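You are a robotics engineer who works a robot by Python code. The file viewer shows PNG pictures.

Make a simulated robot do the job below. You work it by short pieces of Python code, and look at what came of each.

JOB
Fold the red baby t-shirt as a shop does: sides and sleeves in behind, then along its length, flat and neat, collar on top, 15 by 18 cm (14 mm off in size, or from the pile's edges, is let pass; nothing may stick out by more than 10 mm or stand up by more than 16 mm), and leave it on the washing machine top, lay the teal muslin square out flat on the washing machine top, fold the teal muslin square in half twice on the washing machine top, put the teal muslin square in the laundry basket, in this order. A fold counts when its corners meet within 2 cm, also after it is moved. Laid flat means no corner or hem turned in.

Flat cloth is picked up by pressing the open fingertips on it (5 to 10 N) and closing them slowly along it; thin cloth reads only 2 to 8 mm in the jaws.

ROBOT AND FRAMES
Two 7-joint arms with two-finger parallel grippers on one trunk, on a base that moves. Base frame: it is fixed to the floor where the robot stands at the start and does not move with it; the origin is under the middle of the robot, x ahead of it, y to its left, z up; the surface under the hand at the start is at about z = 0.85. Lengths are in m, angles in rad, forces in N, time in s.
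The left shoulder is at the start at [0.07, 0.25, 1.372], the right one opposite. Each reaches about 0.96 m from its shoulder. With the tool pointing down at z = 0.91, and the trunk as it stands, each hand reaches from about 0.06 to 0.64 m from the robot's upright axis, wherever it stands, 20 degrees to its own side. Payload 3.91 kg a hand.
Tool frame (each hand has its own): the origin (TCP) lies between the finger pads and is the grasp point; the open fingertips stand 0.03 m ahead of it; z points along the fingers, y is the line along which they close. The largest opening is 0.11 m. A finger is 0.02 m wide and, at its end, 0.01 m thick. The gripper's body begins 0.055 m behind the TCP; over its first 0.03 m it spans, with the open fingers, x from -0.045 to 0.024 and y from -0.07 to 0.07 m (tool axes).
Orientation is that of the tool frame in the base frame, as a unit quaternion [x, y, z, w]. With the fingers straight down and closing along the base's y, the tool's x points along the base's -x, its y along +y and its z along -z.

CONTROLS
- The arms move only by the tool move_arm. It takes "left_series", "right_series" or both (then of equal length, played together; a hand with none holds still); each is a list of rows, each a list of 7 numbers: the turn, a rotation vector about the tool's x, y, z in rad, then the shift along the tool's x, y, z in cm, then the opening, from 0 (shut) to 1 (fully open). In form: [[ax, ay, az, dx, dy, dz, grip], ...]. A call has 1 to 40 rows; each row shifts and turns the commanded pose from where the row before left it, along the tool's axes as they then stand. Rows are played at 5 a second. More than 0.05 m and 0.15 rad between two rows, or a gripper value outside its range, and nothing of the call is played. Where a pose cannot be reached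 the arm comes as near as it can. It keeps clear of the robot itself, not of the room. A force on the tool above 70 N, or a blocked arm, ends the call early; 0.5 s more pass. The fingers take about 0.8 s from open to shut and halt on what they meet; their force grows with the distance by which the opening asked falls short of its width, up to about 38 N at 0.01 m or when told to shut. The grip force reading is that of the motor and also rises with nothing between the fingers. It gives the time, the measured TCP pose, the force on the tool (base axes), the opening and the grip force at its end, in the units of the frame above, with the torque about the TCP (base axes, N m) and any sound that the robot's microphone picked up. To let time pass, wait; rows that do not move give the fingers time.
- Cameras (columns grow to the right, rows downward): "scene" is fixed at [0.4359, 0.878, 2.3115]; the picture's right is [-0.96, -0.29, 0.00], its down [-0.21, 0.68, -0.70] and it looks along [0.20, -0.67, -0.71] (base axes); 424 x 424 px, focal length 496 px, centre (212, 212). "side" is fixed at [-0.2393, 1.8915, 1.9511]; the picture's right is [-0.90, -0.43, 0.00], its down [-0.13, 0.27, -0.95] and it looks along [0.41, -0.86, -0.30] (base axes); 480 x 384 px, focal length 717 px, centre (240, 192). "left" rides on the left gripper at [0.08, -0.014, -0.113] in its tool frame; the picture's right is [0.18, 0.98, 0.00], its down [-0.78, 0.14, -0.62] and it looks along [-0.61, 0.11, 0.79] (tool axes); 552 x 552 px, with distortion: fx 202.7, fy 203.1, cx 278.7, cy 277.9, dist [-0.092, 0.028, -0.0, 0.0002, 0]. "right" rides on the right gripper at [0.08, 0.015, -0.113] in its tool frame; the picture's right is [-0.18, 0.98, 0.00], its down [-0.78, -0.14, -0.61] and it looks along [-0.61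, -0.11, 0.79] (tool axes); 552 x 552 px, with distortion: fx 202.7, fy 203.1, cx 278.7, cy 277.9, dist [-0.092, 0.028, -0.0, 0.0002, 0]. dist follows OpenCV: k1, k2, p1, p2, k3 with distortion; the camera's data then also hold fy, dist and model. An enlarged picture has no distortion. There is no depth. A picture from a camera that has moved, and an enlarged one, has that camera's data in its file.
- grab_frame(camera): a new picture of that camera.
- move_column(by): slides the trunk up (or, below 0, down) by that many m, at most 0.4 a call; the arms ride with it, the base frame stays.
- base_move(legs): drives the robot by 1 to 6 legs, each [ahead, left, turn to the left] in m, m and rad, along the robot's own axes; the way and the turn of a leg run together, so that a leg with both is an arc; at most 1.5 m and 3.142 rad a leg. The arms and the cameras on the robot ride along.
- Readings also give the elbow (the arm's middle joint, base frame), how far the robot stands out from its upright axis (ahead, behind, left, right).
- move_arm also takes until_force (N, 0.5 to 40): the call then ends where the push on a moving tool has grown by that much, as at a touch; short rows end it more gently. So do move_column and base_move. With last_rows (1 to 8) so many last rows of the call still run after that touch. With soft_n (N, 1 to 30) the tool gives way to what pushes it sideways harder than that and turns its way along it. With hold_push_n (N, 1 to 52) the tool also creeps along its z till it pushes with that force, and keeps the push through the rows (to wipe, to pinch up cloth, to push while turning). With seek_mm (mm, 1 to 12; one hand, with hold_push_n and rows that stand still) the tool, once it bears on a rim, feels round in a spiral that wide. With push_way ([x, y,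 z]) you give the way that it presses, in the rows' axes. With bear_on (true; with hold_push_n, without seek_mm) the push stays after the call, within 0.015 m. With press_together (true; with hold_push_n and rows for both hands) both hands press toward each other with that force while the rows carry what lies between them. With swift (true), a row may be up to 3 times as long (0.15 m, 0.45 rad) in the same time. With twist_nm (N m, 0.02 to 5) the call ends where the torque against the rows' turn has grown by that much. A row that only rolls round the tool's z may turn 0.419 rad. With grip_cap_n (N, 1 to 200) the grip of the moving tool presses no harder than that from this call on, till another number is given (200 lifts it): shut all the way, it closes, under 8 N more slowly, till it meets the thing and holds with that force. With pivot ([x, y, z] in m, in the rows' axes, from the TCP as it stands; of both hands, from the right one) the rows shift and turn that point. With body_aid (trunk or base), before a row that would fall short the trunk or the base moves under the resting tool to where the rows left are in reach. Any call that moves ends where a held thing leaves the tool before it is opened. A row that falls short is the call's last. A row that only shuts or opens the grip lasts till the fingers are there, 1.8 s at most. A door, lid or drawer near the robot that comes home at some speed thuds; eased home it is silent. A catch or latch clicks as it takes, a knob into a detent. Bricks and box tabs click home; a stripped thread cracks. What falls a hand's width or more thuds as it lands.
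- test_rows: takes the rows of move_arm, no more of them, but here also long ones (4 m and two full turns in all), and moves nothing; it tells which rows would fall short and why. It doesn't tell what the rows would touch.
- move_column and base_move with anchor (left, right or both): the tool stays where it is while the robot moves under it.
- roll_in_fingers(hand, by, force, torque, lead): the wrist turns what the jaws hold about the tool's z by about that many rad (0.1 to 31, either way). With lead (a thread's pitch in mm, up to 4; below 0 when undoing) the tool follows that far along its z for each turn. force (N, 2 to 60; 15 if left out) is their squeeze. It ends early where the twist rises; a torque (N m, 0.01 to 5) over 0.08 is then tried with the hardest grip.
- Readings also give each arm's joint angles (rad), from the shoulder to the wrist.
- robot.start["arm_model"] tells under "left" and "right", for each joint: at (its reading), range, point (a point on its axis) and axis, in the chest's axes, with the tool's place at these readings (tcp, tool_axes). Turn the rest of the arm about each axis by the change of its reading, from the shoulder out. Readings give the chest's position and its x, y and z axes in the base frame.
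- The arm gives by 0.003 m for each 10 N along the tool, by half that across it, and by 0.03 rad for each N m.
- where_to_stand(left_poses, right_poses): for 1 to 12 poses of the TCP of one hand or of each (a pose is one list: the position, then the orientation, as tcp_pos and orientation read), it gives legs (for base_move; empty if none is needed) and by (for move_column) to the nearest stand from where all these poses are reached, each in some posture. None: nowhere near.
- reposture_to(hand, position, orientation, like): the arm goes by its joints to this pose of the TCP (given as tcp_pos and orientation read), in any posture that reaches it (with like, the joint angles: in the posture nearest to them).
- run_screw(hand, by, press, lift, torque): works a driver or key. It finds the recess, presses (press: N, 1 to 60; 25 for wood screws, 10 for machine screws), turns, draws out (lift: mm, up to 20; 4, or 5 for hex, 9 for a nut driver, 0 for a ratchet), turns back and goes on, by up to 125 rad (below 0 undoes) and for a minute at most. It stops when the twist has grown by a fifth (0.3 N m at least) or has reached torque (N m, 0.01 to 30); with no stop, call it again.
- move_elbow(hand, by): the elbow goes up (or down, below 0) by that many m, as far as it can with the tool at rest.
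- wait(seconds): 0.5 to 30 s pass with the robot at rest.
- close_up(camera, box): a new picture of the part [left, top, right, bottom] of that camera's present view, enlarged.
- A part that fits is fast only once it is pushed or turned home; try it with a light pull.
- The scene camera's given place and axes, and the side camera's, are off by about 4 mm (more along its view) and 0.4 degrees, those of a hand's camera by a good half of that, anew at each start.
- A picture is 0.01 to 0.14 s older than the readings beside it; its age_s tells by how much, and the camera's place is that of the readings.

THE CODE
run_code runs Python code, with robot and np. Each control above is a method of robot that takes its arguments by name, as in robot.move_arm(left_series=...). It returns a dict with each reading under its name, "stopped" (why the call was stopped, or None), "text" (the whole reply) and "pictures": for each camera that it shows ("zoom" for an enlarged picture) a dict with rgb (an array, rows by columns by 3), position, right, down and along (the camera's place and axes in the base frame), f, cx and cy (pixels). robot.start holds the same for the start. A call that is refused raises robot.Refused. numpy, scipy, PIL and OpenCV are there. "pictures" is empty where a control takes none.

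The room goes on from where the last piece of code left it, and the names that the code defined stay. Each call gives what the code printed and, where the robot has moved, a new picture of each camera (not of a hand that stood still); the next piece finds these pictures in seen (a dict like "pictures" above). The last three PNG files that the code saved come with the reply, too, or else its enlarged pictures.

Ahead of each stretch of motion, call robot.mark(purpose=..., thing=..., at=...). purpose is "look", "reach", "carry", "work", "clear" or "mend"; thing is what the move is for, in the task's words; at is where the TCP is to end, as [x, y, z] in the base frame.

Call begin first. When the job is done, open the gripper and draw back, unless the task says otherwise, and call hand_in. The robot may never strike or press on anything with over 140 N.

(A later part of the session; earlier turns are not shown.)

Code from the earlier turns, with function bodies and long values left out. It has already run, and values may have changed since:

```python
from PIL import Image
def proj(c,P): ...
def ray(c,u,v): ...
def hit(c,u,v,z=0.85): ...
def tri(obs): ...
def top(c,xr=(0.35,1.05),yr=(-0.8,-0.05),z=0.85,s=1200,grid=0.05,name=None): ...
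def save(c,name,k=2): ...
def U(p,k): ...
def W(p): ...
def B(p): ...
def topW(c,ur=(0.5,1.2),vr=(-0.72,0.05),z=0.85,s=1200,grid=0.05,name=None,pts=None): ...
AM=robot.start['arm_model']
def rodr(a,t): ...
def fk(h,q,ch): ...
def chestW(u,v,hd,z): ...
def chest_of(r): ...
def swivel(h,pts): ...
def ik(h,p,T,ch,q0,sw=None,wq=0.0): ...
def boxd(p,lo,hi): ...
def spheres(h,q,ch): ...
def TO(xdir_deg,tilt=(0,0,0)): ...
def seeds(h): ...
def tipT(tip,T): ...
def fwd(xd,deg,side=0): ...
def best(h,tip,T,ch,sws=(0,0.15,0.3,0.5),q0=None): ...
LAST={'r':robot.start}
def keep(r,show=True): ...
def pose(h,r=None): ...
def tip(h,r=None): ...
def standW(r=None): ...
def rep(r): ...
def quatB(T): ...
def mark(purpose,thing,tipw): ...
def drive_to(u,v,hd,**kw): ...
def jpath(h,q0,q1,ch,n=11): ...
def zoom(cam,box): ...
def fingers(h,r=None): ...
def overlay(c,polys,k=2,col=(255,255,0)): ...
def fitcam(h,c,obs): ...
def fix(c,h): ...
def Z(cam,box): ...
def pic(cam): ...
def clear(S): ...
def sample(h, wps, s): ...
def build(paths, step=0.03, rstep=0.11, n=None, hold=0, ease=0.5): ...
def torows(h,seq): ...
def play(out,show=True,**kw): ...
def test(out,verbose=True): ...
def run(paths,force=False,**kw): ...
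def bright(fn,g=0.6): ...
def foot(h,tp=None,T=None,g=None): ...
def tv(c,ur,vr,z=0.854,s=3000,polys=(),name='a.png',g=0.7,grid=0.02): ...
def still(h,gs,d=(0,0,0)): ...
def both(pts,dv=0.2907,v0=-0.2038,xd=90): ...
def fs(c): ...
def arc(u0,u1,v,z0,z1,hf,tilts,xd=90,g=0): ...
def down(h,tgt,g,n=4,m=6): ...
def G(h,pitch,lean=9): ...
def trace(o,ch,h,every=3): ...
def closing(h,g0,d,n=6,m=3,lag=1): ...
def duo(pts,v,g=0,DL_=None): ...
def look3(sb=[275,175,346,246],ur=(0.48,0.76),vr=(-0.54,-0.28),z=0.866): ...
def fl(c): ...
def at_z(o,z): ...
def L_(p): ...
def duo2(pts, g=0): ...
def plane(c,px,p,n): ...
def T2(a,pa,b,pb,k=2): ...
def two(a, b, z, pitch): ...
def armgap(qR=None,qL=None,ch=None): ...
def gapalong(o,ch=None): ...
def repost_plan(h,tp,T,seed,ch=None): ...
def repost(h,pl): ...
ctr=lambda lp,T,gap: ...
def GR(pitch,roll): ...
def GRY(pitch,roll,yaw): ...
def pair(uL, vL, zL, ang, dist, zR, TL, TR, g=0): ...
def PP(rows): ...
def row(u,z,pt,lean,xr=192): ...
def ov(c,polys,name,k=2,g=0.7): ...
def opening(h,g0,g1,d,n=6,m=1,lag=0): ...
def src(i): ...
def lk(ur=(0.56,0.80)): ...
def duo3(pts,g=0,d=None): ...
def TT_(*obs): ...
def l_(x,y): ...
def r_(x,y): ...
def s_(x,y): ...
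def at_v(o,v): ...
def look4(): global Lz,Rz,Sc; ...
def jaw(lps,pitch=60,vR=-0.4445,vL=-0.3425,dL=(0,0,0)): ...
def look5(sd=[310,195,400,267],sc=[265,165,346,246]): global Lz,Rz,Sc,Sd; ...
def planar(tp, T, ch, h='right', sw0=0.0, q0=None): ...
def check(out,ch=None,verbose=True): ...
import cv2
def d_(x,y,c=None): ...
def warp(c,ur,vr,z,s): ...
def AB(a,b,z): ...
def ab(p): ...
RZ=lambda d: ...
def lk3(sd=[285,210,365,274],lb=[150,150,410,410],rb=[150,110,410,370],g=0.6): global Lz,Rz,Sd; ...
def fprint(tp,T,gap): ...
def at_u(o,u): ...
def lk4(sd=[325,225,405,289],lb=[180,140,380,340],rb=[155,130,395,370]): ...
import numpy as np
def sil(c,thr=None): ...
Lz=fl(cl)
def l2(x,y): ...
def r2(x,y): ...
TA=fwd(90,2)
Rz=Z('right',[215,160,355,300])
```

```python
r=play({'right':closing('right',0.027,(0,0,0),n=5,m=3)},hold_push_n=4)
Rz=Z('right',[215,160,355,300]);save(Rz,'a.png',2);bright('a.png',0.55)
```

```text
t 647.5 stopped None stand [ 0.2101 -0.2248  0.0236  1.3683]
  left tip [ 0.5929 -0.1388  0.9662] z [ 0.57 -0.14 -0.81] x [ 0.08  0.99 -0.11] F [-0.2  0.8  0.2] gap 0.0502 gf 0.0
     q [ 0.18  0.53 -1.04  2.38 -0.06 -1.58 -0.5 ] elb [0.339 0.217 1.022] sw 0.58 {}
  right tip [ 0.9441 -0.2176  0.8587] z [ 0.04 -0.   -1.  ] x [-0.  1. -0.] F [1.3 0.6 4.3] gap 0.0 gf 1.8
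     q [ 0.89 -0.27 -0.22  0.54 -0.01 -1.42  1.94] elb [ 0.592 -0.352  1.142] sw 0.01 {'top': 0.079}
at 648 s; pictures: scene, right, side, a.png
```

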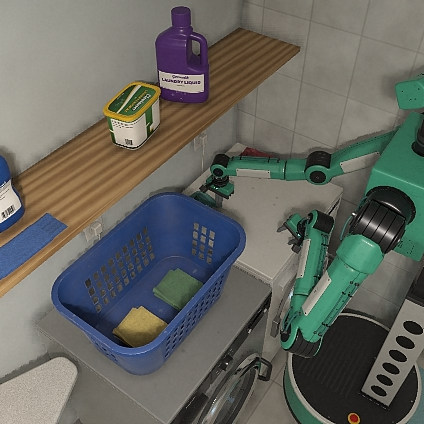

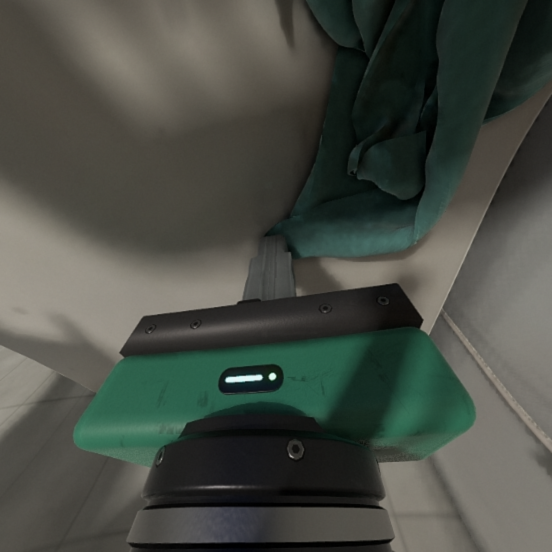

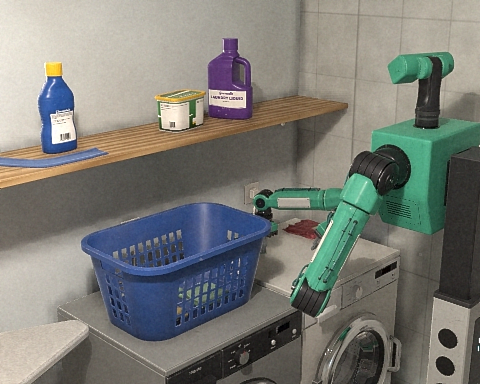

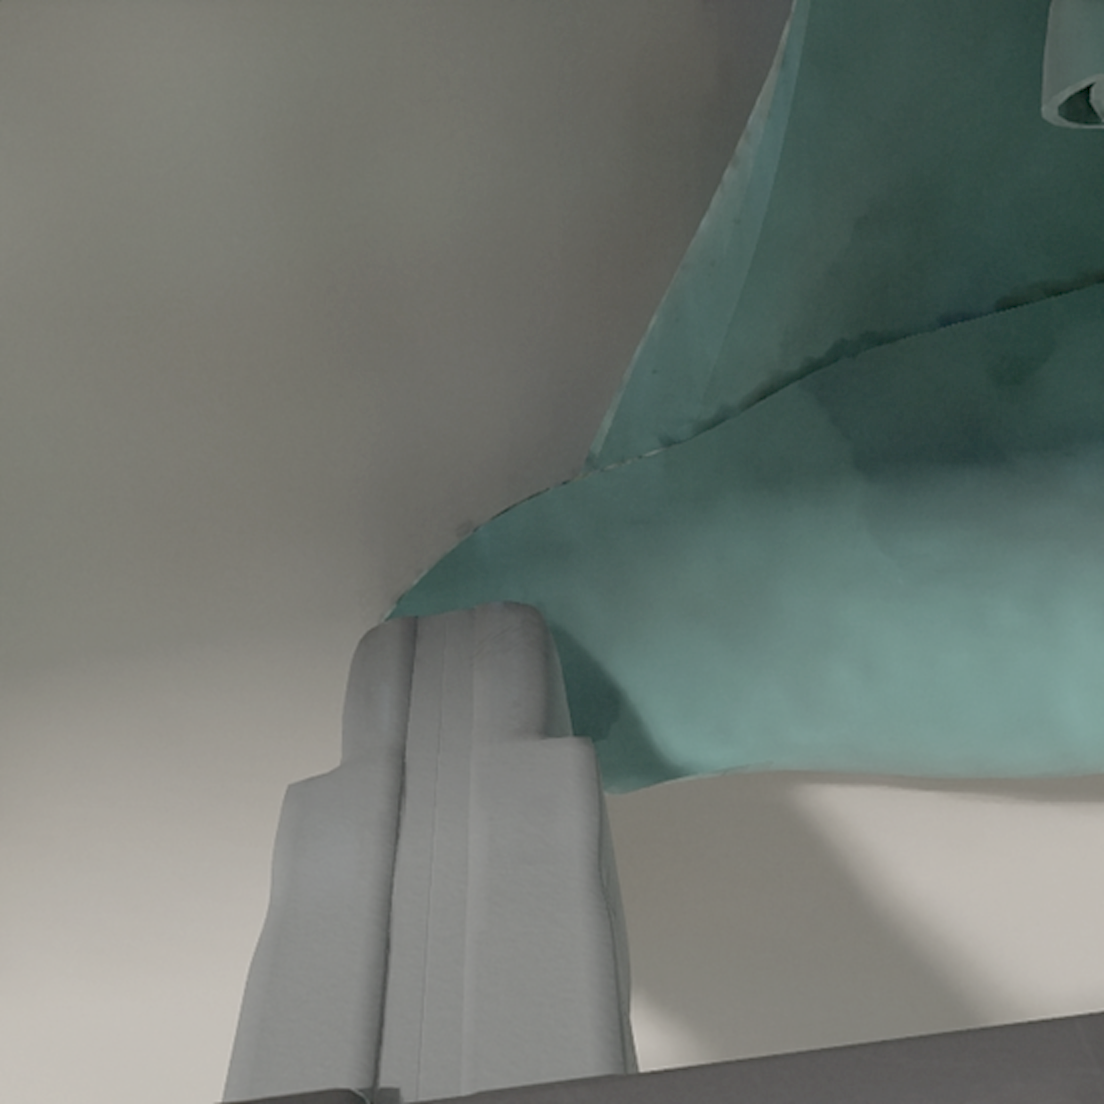

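```python
r=run({'right':[((0.942,-0.2176,0.875),TA,0.0)]},step=0.008,hold=1)
Rz=Z('right',[215,160,355,300]);save(Rz,'a.png',2);bright('a.png',0.55)
tv(Rz,(0.90,1.00),(-0.26,-0.16),z=0.857,s=8000,name='b.png',g=0.55,grid=0.01)
```

```text
chk right 4 err 0.0000 marg [2.04 0.13 2.35 0.49 2.85 0.54 1.06] end sw 0.01 {}
t 648.4 stopped None stand [ 0.2101 -0.2248  0.0236  1.3682]
  left tip [ 0.5929 -0.1389  0.9663] z [ 0.57 -0.14 -0.81] x [ 0.08  0.99 -0.11] F [-0.4  0.4  0.3] gap 0.0502 gf 0.1
     q [ 0.18  0.53 -1.04  2.38 -0.06 -1.58 -0.5 ] elb [0.339 0.217 1.022] sw 0.58 {}
  right tip [ 0.9413 -0.2177  0.8734] z [ 0.03  0.   -1.  ] x [-0.  1. -0.] F [-0.3  0.4 -0.2] gap 0.0 gf 2.0
     q [ 0.87 -0.27 -0.22  0.62 -0.02 -1.48  1.94] elb [ 0.587 -0.353  1.135] sw -0.00 {}
at 648 s; pictures: scene, right, side, a.png, b.png
```

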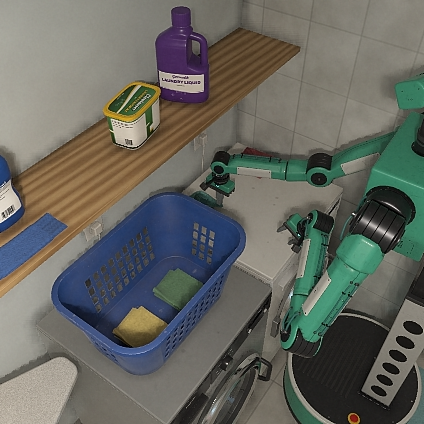

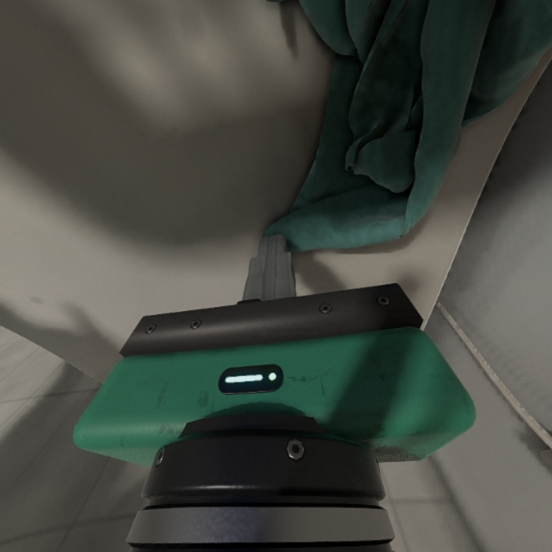

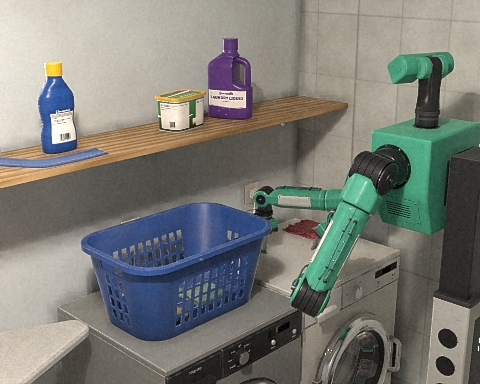

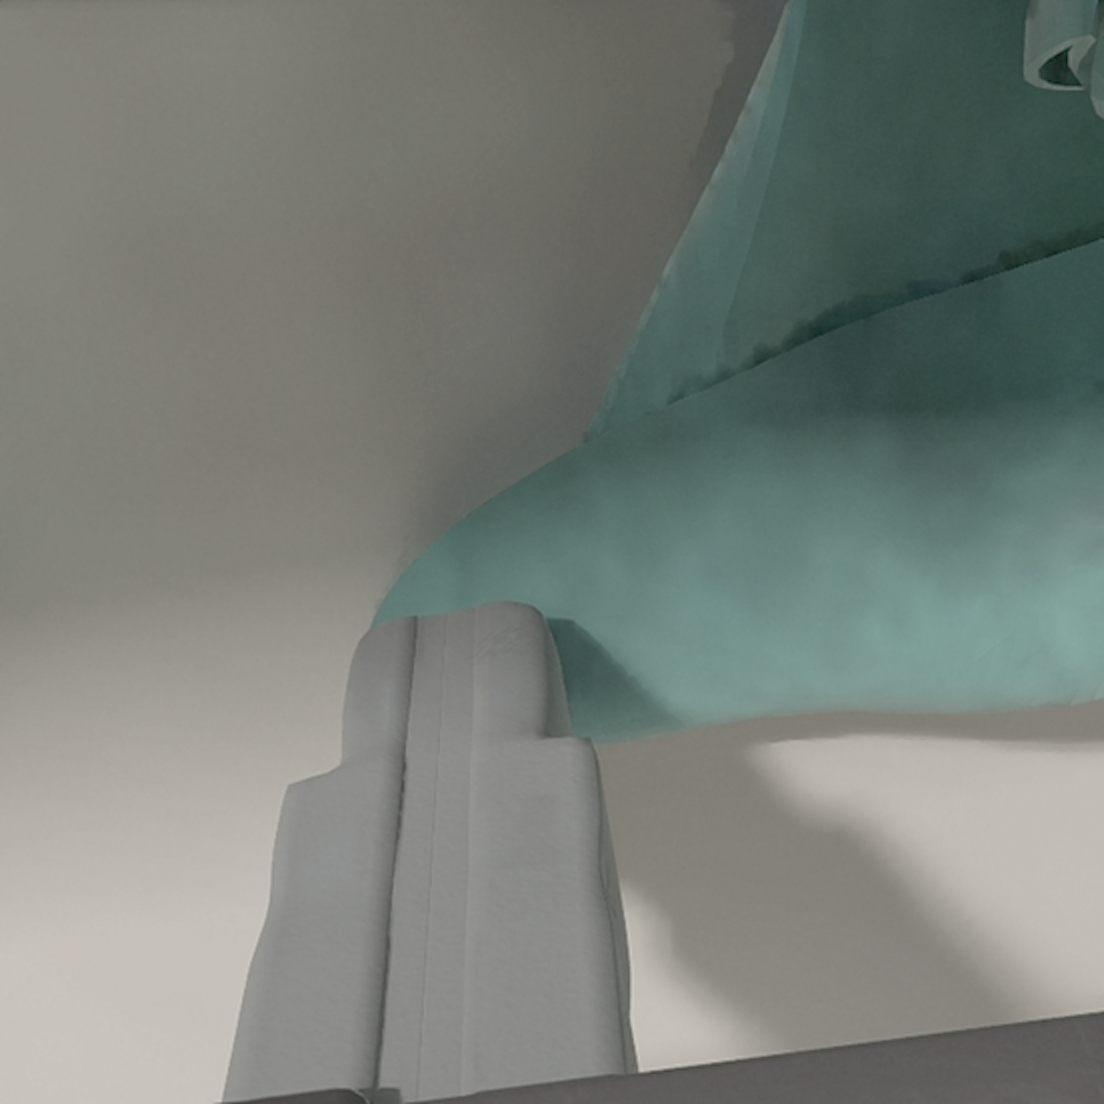

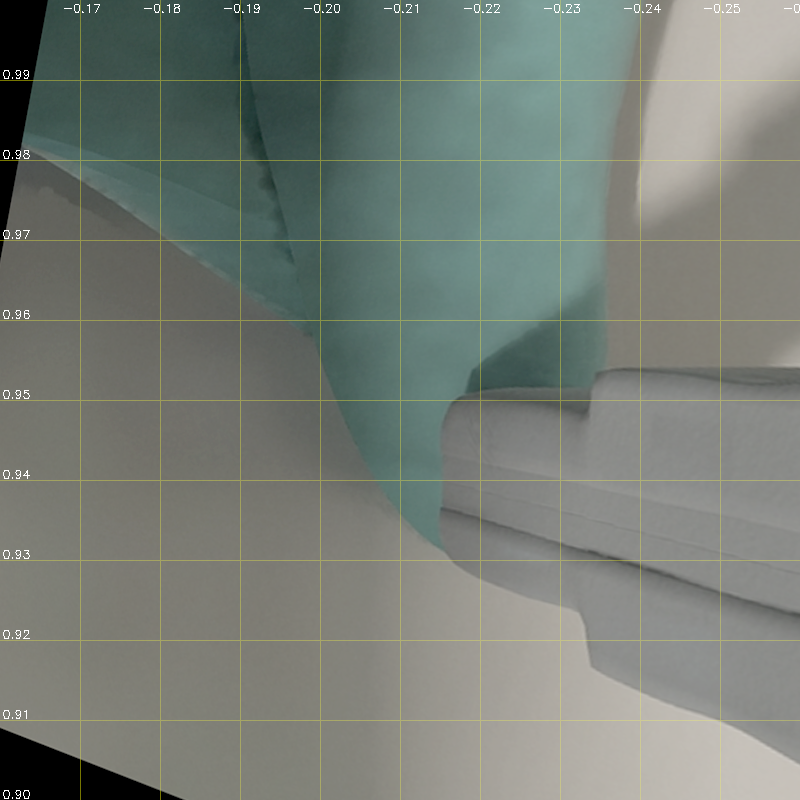

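```python
mark('mend','teal muslin square',(0.947,-0.219,0.858))
r=run({'right':[((0.947,-0.219,0.872),TA,0.027)]},step=0.008,hold=2)
Rz=Z('right',[215,160,355,300]);save(Rz,'a.png',2);bright('a.png',0.55)
tv(Rz,(0.90,1.00),(-0.26,-0.16),z=0.857,s=8000,name='b.png',g=0.55,grid=0.01,polys=fprint((0.947,-0.219,0.857),TA,0.027))
```

```text
chk right 4 err 0.0000 marg [2.05 0.13 2.35 0.5  2.85 0.55 1.06] end sw 0.01 {}
t 649.4 stopped None stand [ 0.2101 -0.2248  0.0236  1.3683]
  left tip [ 0.593  -0.1388  0.9662] z [ 0.57 -0.14 -0.81] x [ 0.08  0.99 -0.11] F [-0.5  0.3  0.5] gap 0.0502 gf 0.1
     q [ 0.18  0.53 -1.04  2.38 -0.07 -1.58 -0.5 ] elb [0.339 0.217 1.022] sw 0.58 {}
  right tip [ 0.9468 -0.2186  0.8725] z [ 0.03 -0.   -1.  ] x [-0.  1. -0.] F [-0.8  0.5 -0.1] gap 0.027 gf 0.1
     q [ 0.9  -0.27 -0.22  0.57 -0.01 -1.46  1.94] elb [ 0.593 -0.352  1.144] sw 0.01 {}
at 649 s; pictures: scene, right, side, a.png, b.png
```

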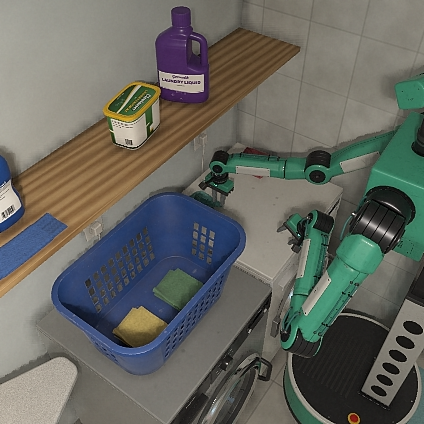

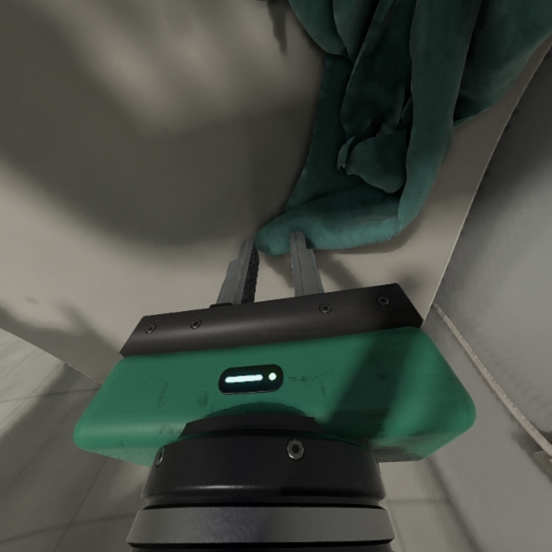

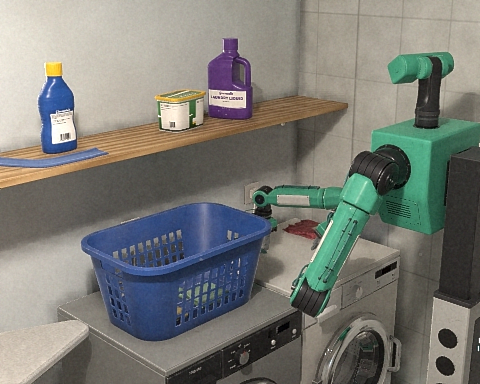

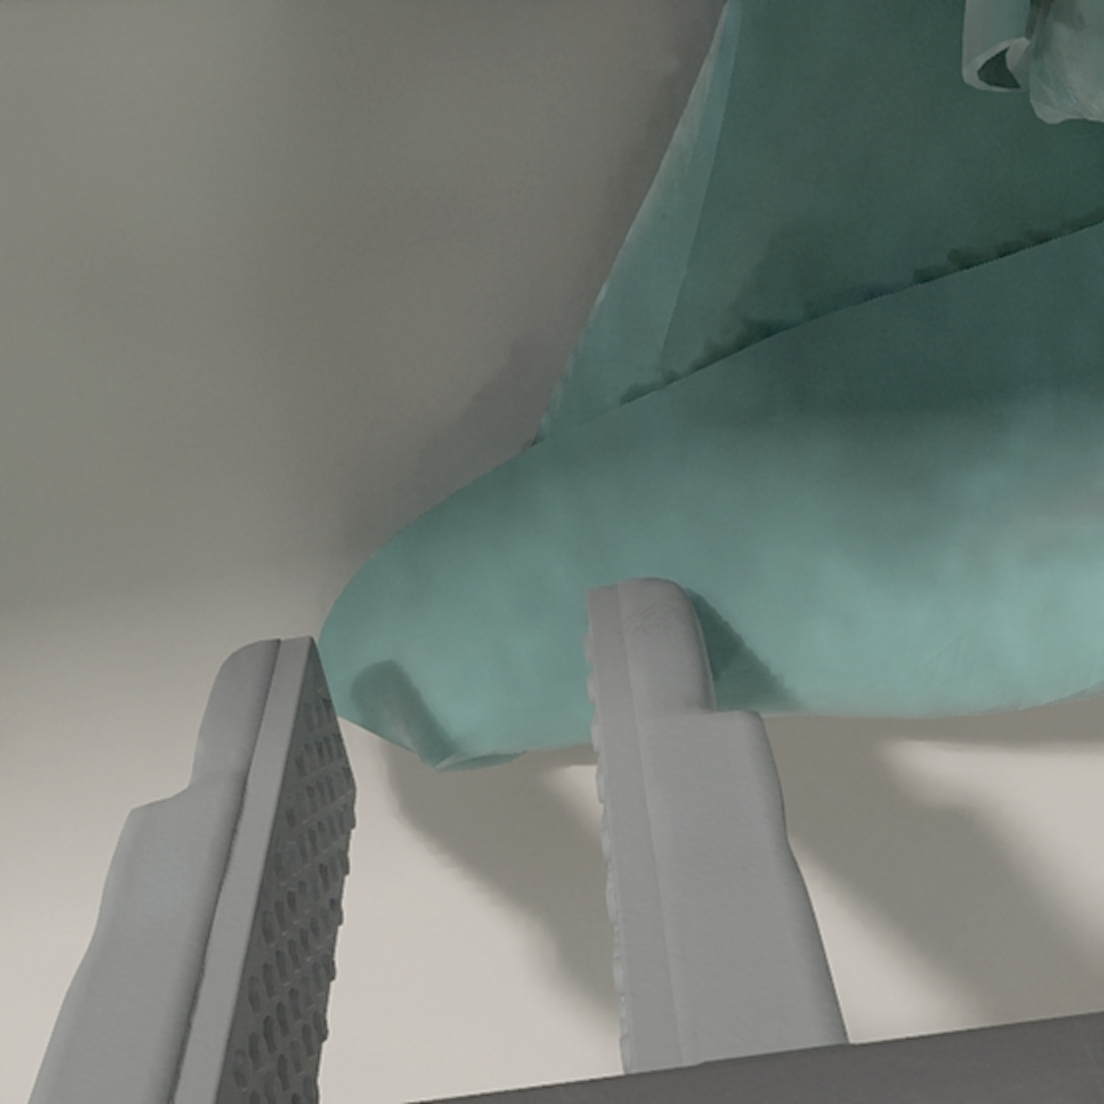

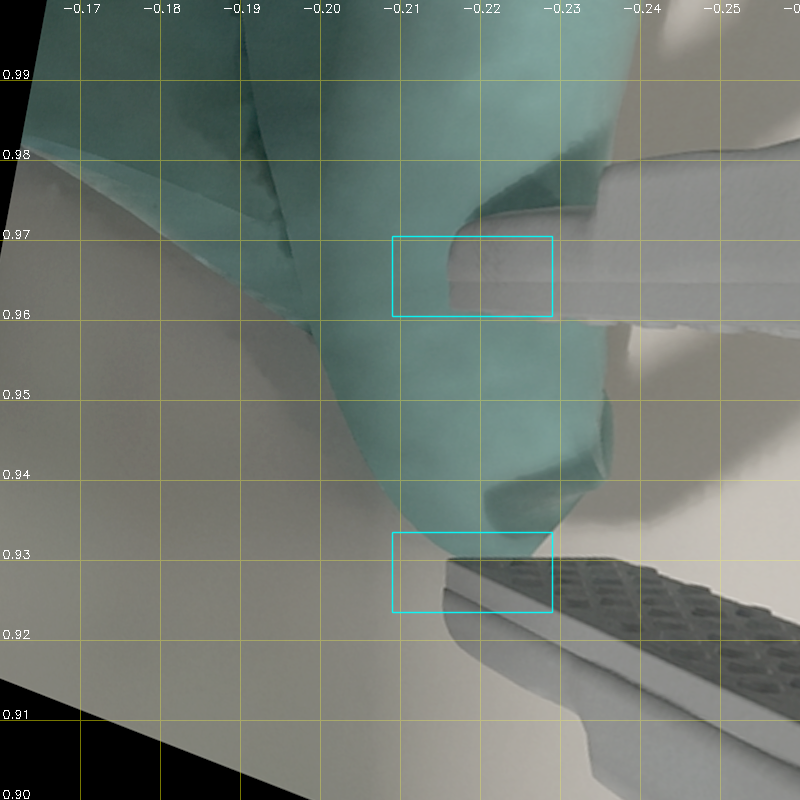

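```python
TA=fwd(90,2.5)
r=run({'right':[((0.948,-0.219,0.852),TA,0.027)]},step=0.006,until_force=3)
r=play({'right':still('right',[0.027]*4)},hold_push_n=6)
Rz=Z('right',[215,160,355,300]);save(Rz,'a.png',2);bright('a.png',0.55)
```

```text
chk right 5 err 0.0000 marg [2.04 0.13 2.36 0.4  2.85 0.58 1.06] end sw 0.01 {}
t 650.9 stopped stopped in row 5 (right hand): the force on the tool changed by as much as was asked; the commanded pose now lies on the row's line, as far along as the tool got stand [ 0.2101 -0.2248  0.0236  1.3682]
  left tip [ 0.593  -0.1387  0.9661] z [ 0.57 -0.14 -0.81] x [ 0.08  0.99 -0.11] F [-0.1  0.3  0.1] gap 0.0502 gf 0.0
     q [ 0.18  0.53 -1.04  2.38 -0.06 -1.58 -0.5 ] elb [0.339 0.217 1.022] sw 0.58 {}
  right tip [ 0.9482 -0.2189  0.8592] z [ 0.04  0.   -1.  ] x [0.01 1.   0.  ] F [-0.5  0.8  1.9] gap 0.027 gf 0.1
     q [ 0.91 -0.27 -0.21  0.51 -0.01 -1.4   1.95] elb [ 0.596 -0.351  1.147] sw 0.00 {'top': 0.08}
t 651.9 stopped None stand [ 0.2101 -0.2248  0.0236  1.3684]
  left tip [ 0.5926 -0.1388  0.9662] z [ 0.57 -0.14 -0.81] x [ 0.08  0.99 -0.11] F [0.1 0.3 0.2] gap 0.0502 gf 0.1
     q [ 0.18  0.53 -1.04  2.38 -0.06 -1.58 -0.5 ] elb [0.339 0.217 1.022] sw 0.59 {}
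  right tip [ 0.9488 -0.219   0.8588] z [ 0.04  0.   -1.  ] x [0.01 1.   0.  ] F [-1.9  0.1  6.7] gap 0.0267 gf 0.0
     q [ 0.91 -0.27 -0.21  0.5  -0.01 -1.4   1.95] elb [ 0.597 -0.351  1.15 ] sw 0.00 {'top': 0.079}
at 652 s; pictures: scene, right, side, a.png
```

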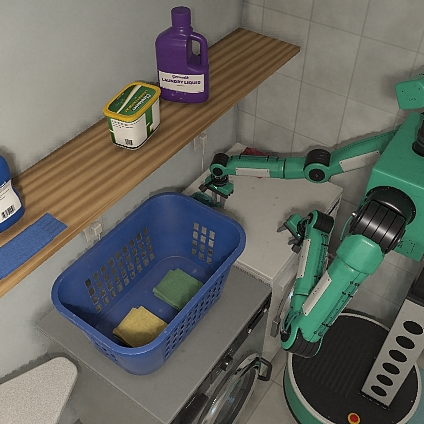

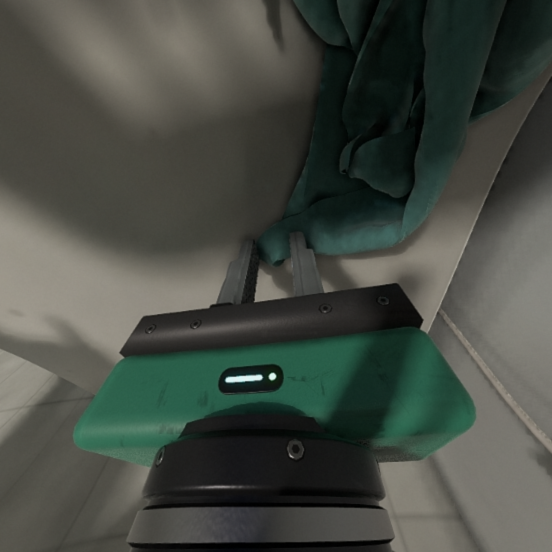

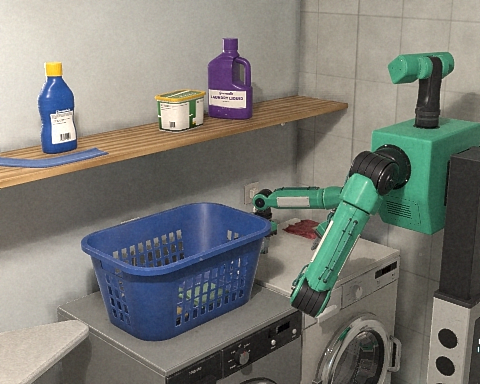

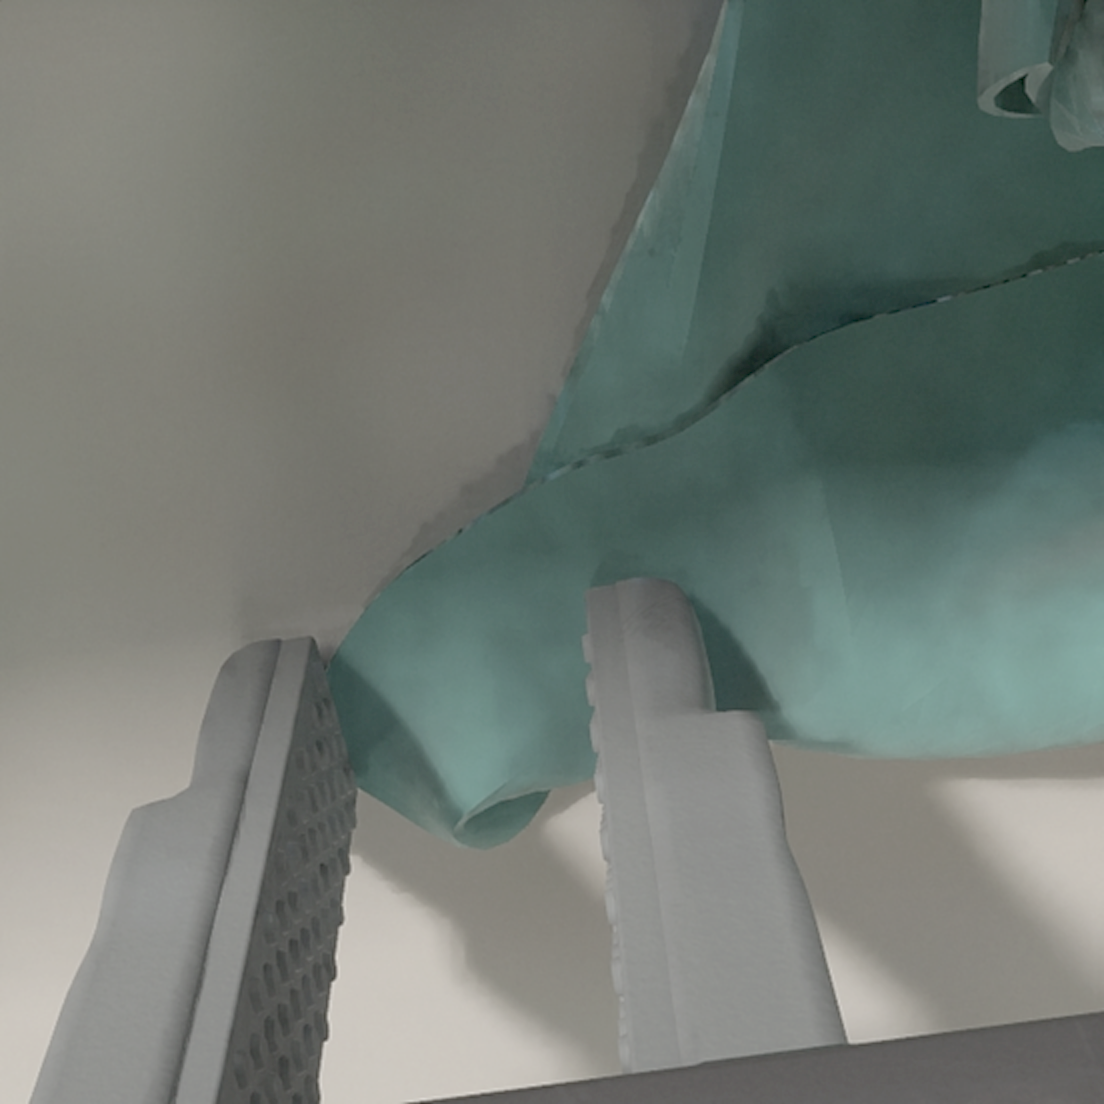

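```python
r=play({'right':closing('right',0.027,(0,0,0),n=5,m=2)},hold_push_n=4)
Rz=Z('right',[215,160,355,300]);save(Rz,'a.png',2);bright('a.png',0.55)
```

```text
t 654.2 stopped None stand [ 0.2101 -0.2248  0.0236  1.3683]
  left tip [ 0.5929 -0.1387  0.9662] z [ 0.57 -0.14 -0.81] x [ 0.08  0.99 -0.11] F [-0.1 -0.   0.4] gap 0.0502 gf 0.1
     q [ 0.18  0.53 -1.04  2.38 -0.06 -1.58 -0.5 ] elb [0.339 0.217 1.022] sw 0.58 {}
  right tip [ 0.9486 -0.2188  0.8614] z [ 0.05 -0.   -1.  ] x [-0.  1. -0.] F [0.4 0.9 4.4] gap 0.0029 gf 38.2
     q [ 0.9  -0.27 -0.21  0.52 -0.01 -1.41  1.94] elb [ 0.595 -0.352  1.146] sw 0.01 {}
at 654 s; pictures: scene, right, side, a.png
```

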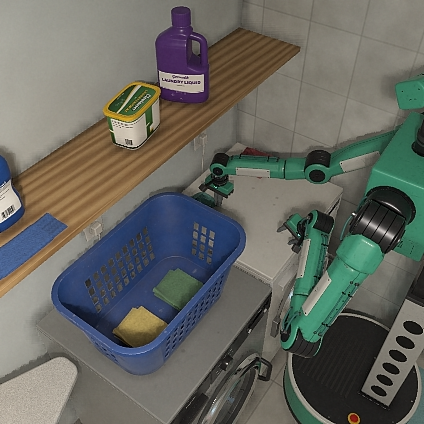

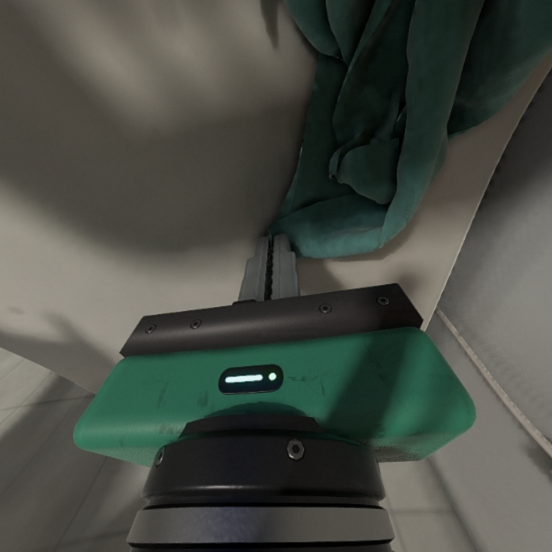

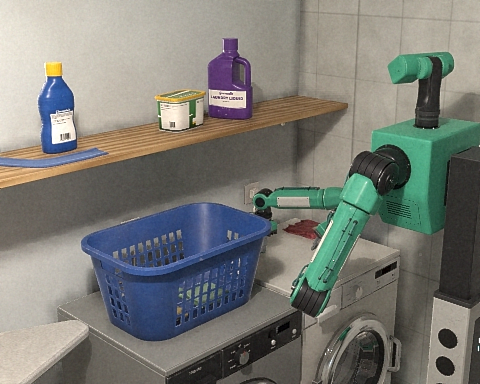

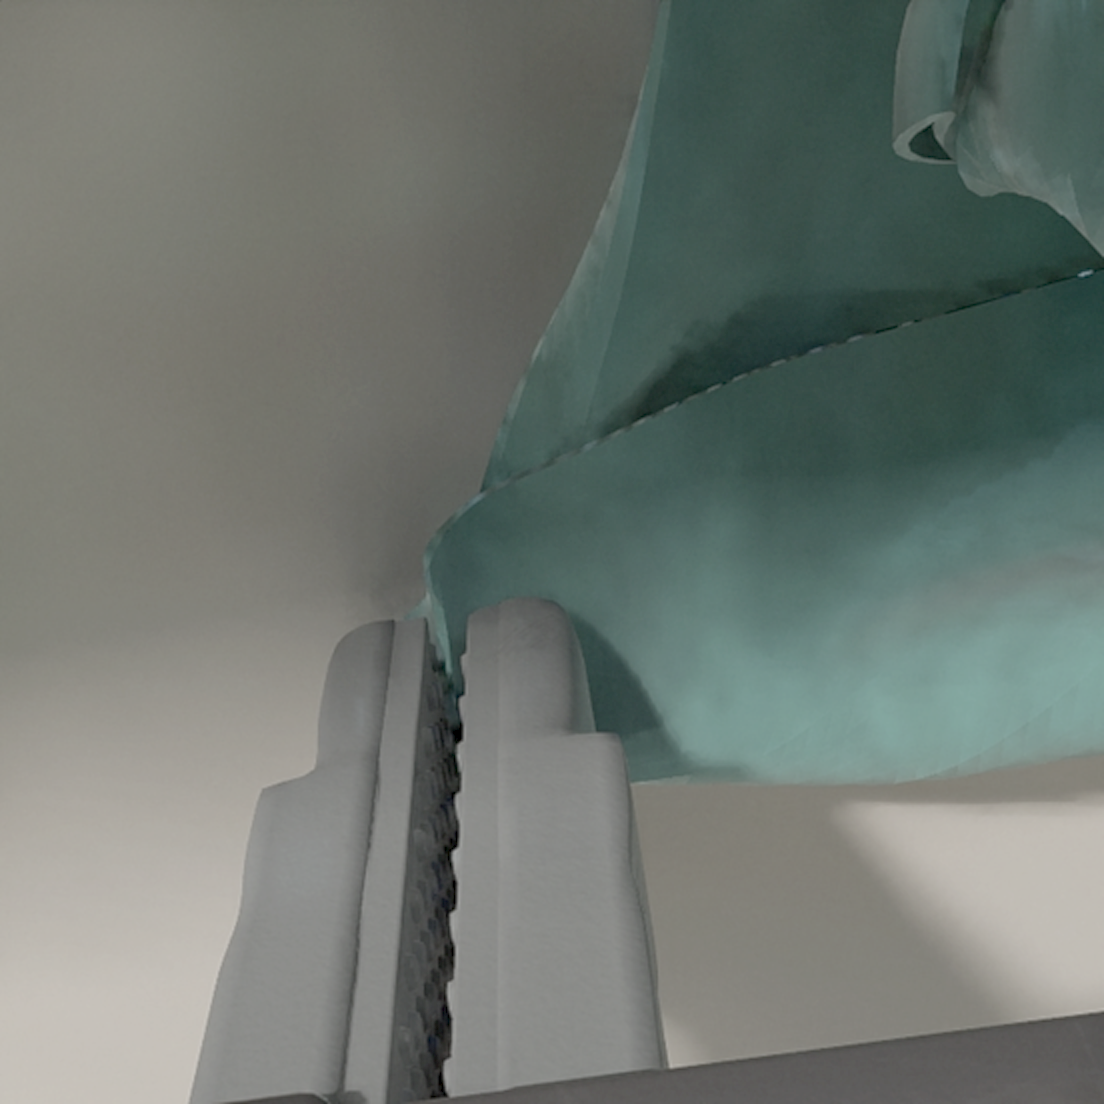

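```python
print(AM['right']['range'])
for pf in (70,80,88):
    pl={'right':[((0.925,-0.232,0.92),fwd(90,12),0),((0.85,-0.275,1.04),fwd(90,38),0),((0.795,-0.31,1.20),fwd(90,pf-12),0),((0.785,-0.32,1.34),fwd(90,pf),0)]}
    o=build(pl,step=0.03);print(check(o),test(o));trace(o,chest_of(LAST['r']),'right',5)
```

```text
[[-1.15192, 2.96706], [-0.40143, 2.56563], [-2.56563, 2.56563], [0.03491, 2.51327], [-2.86234, 2.86234], [-2.00713, 2.00713], [-3.00197, 3.00197]]
 chk right 22 err 0.0000 marg [1.49 0.14 2.1  0.16 2.51 0.17 1.05] end sw 0.18 {}
  test: every row is in reach
True True
right [ 0.944 -0.221  0.874] [ 0.84 -0.26 -0.23  0.66 -0.03 -1.46  1.94] e0.000 elb [ 0.58 -0.35  1.13]
right [ 0.898 -0.248  0.965] [ 0.53 -0.18 -0.33  1.42 -0.13 -1.63  1.94] e0.000 elb [ 0.5  -0.38  1.04]
right [ 0.83  -0.287  1.085] [ 0.34 -0.08 -0.43  2.   -0.25 -1.64  1.94] e0.000 elb [ 0.43 -0.43  1.  ]
right [ 0.793 -0.312  1.22 ] [ 0.41 -0.06 -0.46  2.29 -0.33 -1.72  1.89] e0.000 elb [ 0.46 -0.43  1.01]
right [ 0.785 -0.32   1.326] [ 0.61 -0.1  -0.45  2.36 -0.35 -1.83  1.82] e0.000 elb [ 0.52 -0.42  1.05]
 chk right 22 err 0.0000 marg [1.44 0.14 2.06 0.12 2.44 0.37 1.04] end sw 0.20 {}
  test: every row is in reach
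True True
right [ 0.944 -0.221  0.874] [ 0.84 -0.26 -0.23  0.66 -0.03 -1.46  1.94] e0.000 elb [ 0.58 -0.35  1.13]
right [ 0.898 -0.248  0.965] [ 0.53 -0.18 -0.33  1.42 -0.13 -1.63  1.94] e0.000 elb [ 0.5  -0.38  1.04]
right [ 0.83  -0.287  1.085] [ 0.32 -0.07 -0.44  2.01 -0.28 -1.59  1.95] e0.000 elb [ 0.43 -0.43  1.  ]
right [ 0.793 -0.312  1.22 ] [ 0.32 -0.   -0.51  2.31 -0.41 -1.49  1.95] e0.000 elb [ 0.43 -0.46  0.99]
right [ 0.785 -0.32   1.326] [ 0.5  -0.05 -0.49  2.39 -0.42 -1.59  1.87] e0.000 elb [ 0.49 -0.44  1.03]
 chk right 22 err 0.0000 marg [1.37 0.14 2.03 0.12 2.36 0.37 0.97] end sw 0.21 {}
  test: every row is in reach
True True
right [ 0.944 -0.221  0.874] [ 0.84 -0.26 -0.23  0.66 -0.03 -1.46  1.94] e0.000 elb [ 0.58 -0.35  1.13]
right [ 0.896 -0.248  0.967] [ 0.53 -0.18 -0.33  1.43 -0.13 -1.63  1.94] e0.000 elb [ 0.5  -0.39  1.04]
right [ 0.829 -0.288  1.087] [ 0.3  -0.05 -0.45  2.03 -0.3  -1.54  1.97] e0.000 elb [ 0.42 -0.44  0.99]
right [ 0.793 -0.312  1.218] [ 0.24  0.04 -0.54  2.31 -0.5  -1.3   2.02] e0.000 elb [ 0.4  -0.47  0.98]
right [ 0.785 -0.32   1.326] [ 0.41  0.   -0.52  2.39 -0.49 -1.38  1.93] e0.000 elb [ 0.46 -0.46  1.01]
at 654 s; pictures: scene, side
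```

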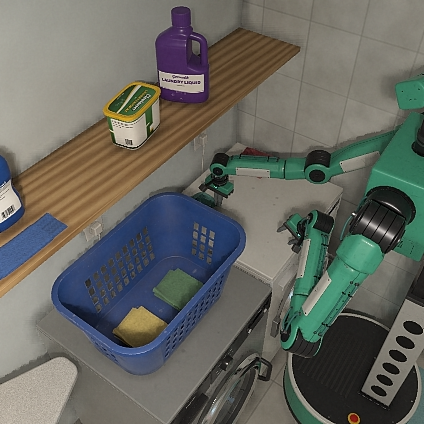

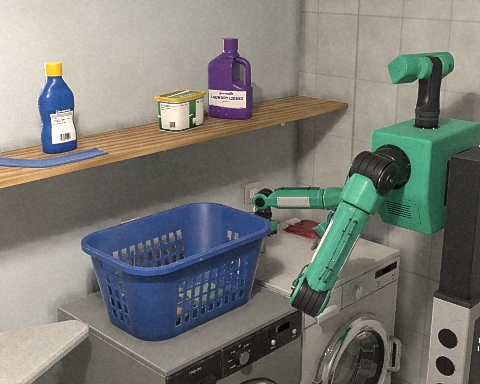

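```python
mark('work','teal muslin square',(0.785,-0.32,1.34))
pl={'right':[((0.925,-0.232,0.92),fwd(90,12),0),((0.85,-0.275,1.04),fwd(90,38),0),((0.795,-0.31,1.20),fwd(90,60),0),((0.785,-0.32,1.34),fwd(90,72),0)]}
r=run(pl,step=0.028,hold=3)
c2=zoom('side',[250,120,400,270]);save(c2,'a.png',2);bright('a.png',0.7);Sd=fs(c2)
c2=zoom('scene',[215,85,355,225]);save(c2,'b.png',2);bright('b.png',0.7);Sc=fs(c2)
```

```text
chk right 26 err 0.0000 marg [1.48 0.14 2.09 0.15 2.5  0.22 1.05] end sw 0.19 {}
t 660.3 stopped None stand [ 0.2101 -0.2248  0.0236  1.3688]
  left tip [ 0.593  -0.1391  0.9661] z [ 0.57 -0.14 -0.81] x [ 0.08  0.99 -0.11] F [-0.1  0.4  0.5] gap 0.0502 gf 0.1
     q [ 0.18  0.53 -1.04  2.38 -0.06 -1.58 -0.5 ] elb [0.339 0.217 1.022] sw 0.59 {}
  right tip [ 0.7863 -0.3212  1.3382] z [ 0.95 -0.   -0.31] x [0.01 1.   0.01] F [-0.5 -2.4 -0.9] gap 0.0026 gf 38.3
     q [ 0.61 -0.1  -0.45  2.37 -0.38 -1.79  1.82] elb [ 0.524 -0.417  1.053] sw 0.18 {}
at 662 s; pictures: scene, right, side, a.png, b.png
```

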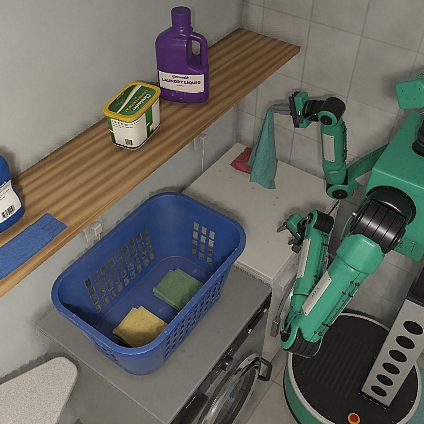

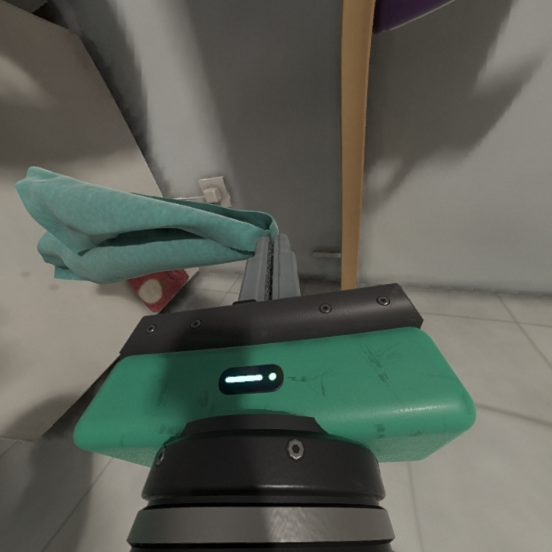

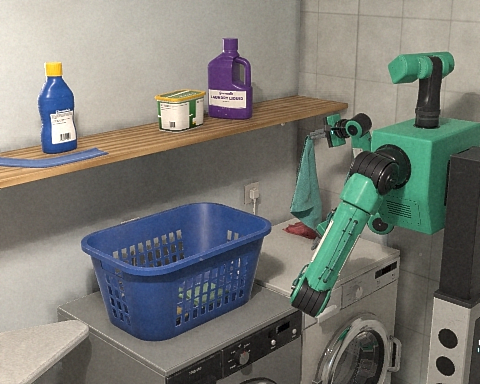

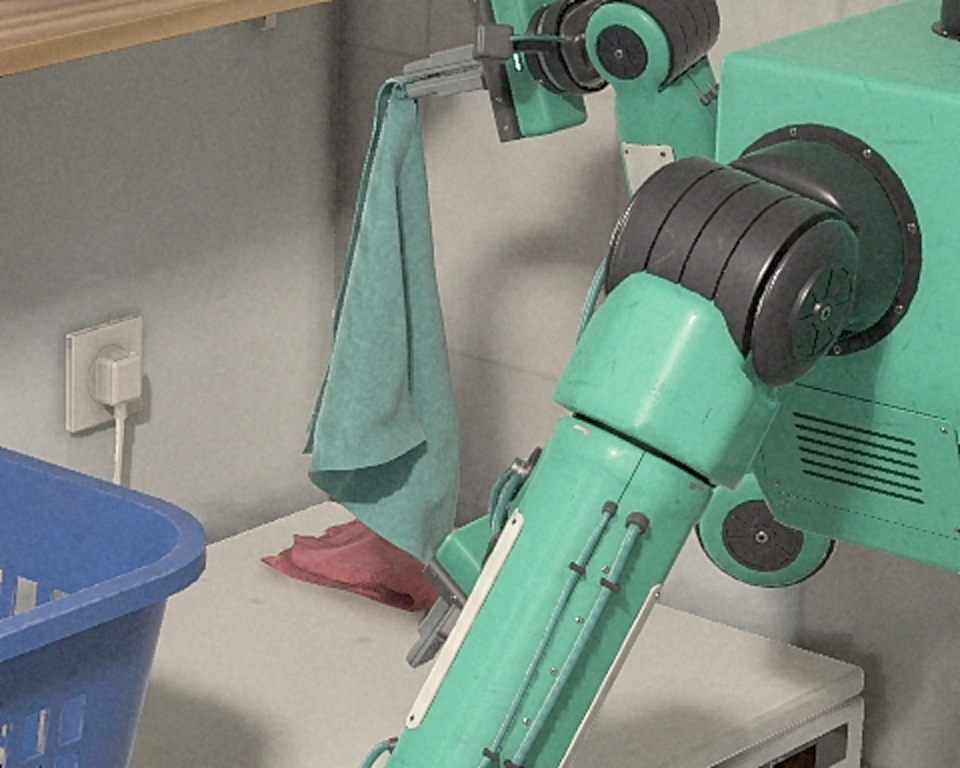

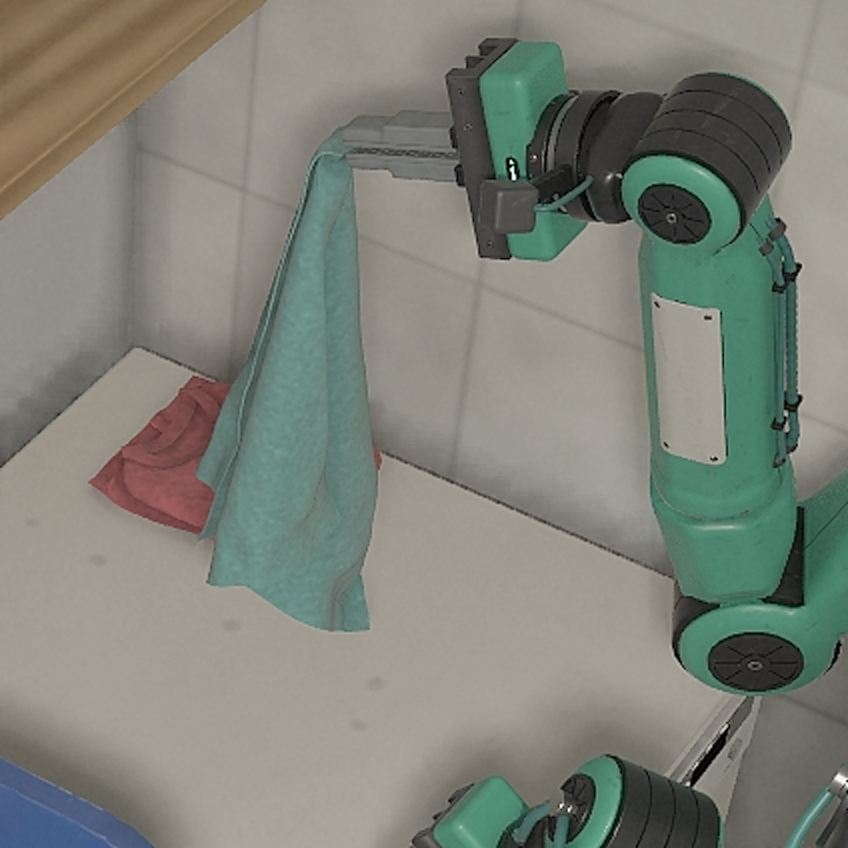

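```python
import time
time.sleep(2.2)
c2=zoom('side',[275,160,345,240]);save(c2,'a.png',2);bright('a.png',0.7);Sd=fs(c2)
c2=zoom('scene',[230,130,295,195]);save(c2,'b.png',2);bright('b.png',0.7);Sc=fs(c2)
fl_=robot.grab_frame(camera='left')['pictures']['left']
Rz=Z('right',[0,110,280,390])
Image.fromarray(cv2.resize(np.hstack([fl_['rgb'],Rz['rgb']]),None,fx=1.4,fy=1.4)).save('c.png');bright('c.png',0.6)
```

```text
at 662 s; pictures: a.png, b.png, c.png
```

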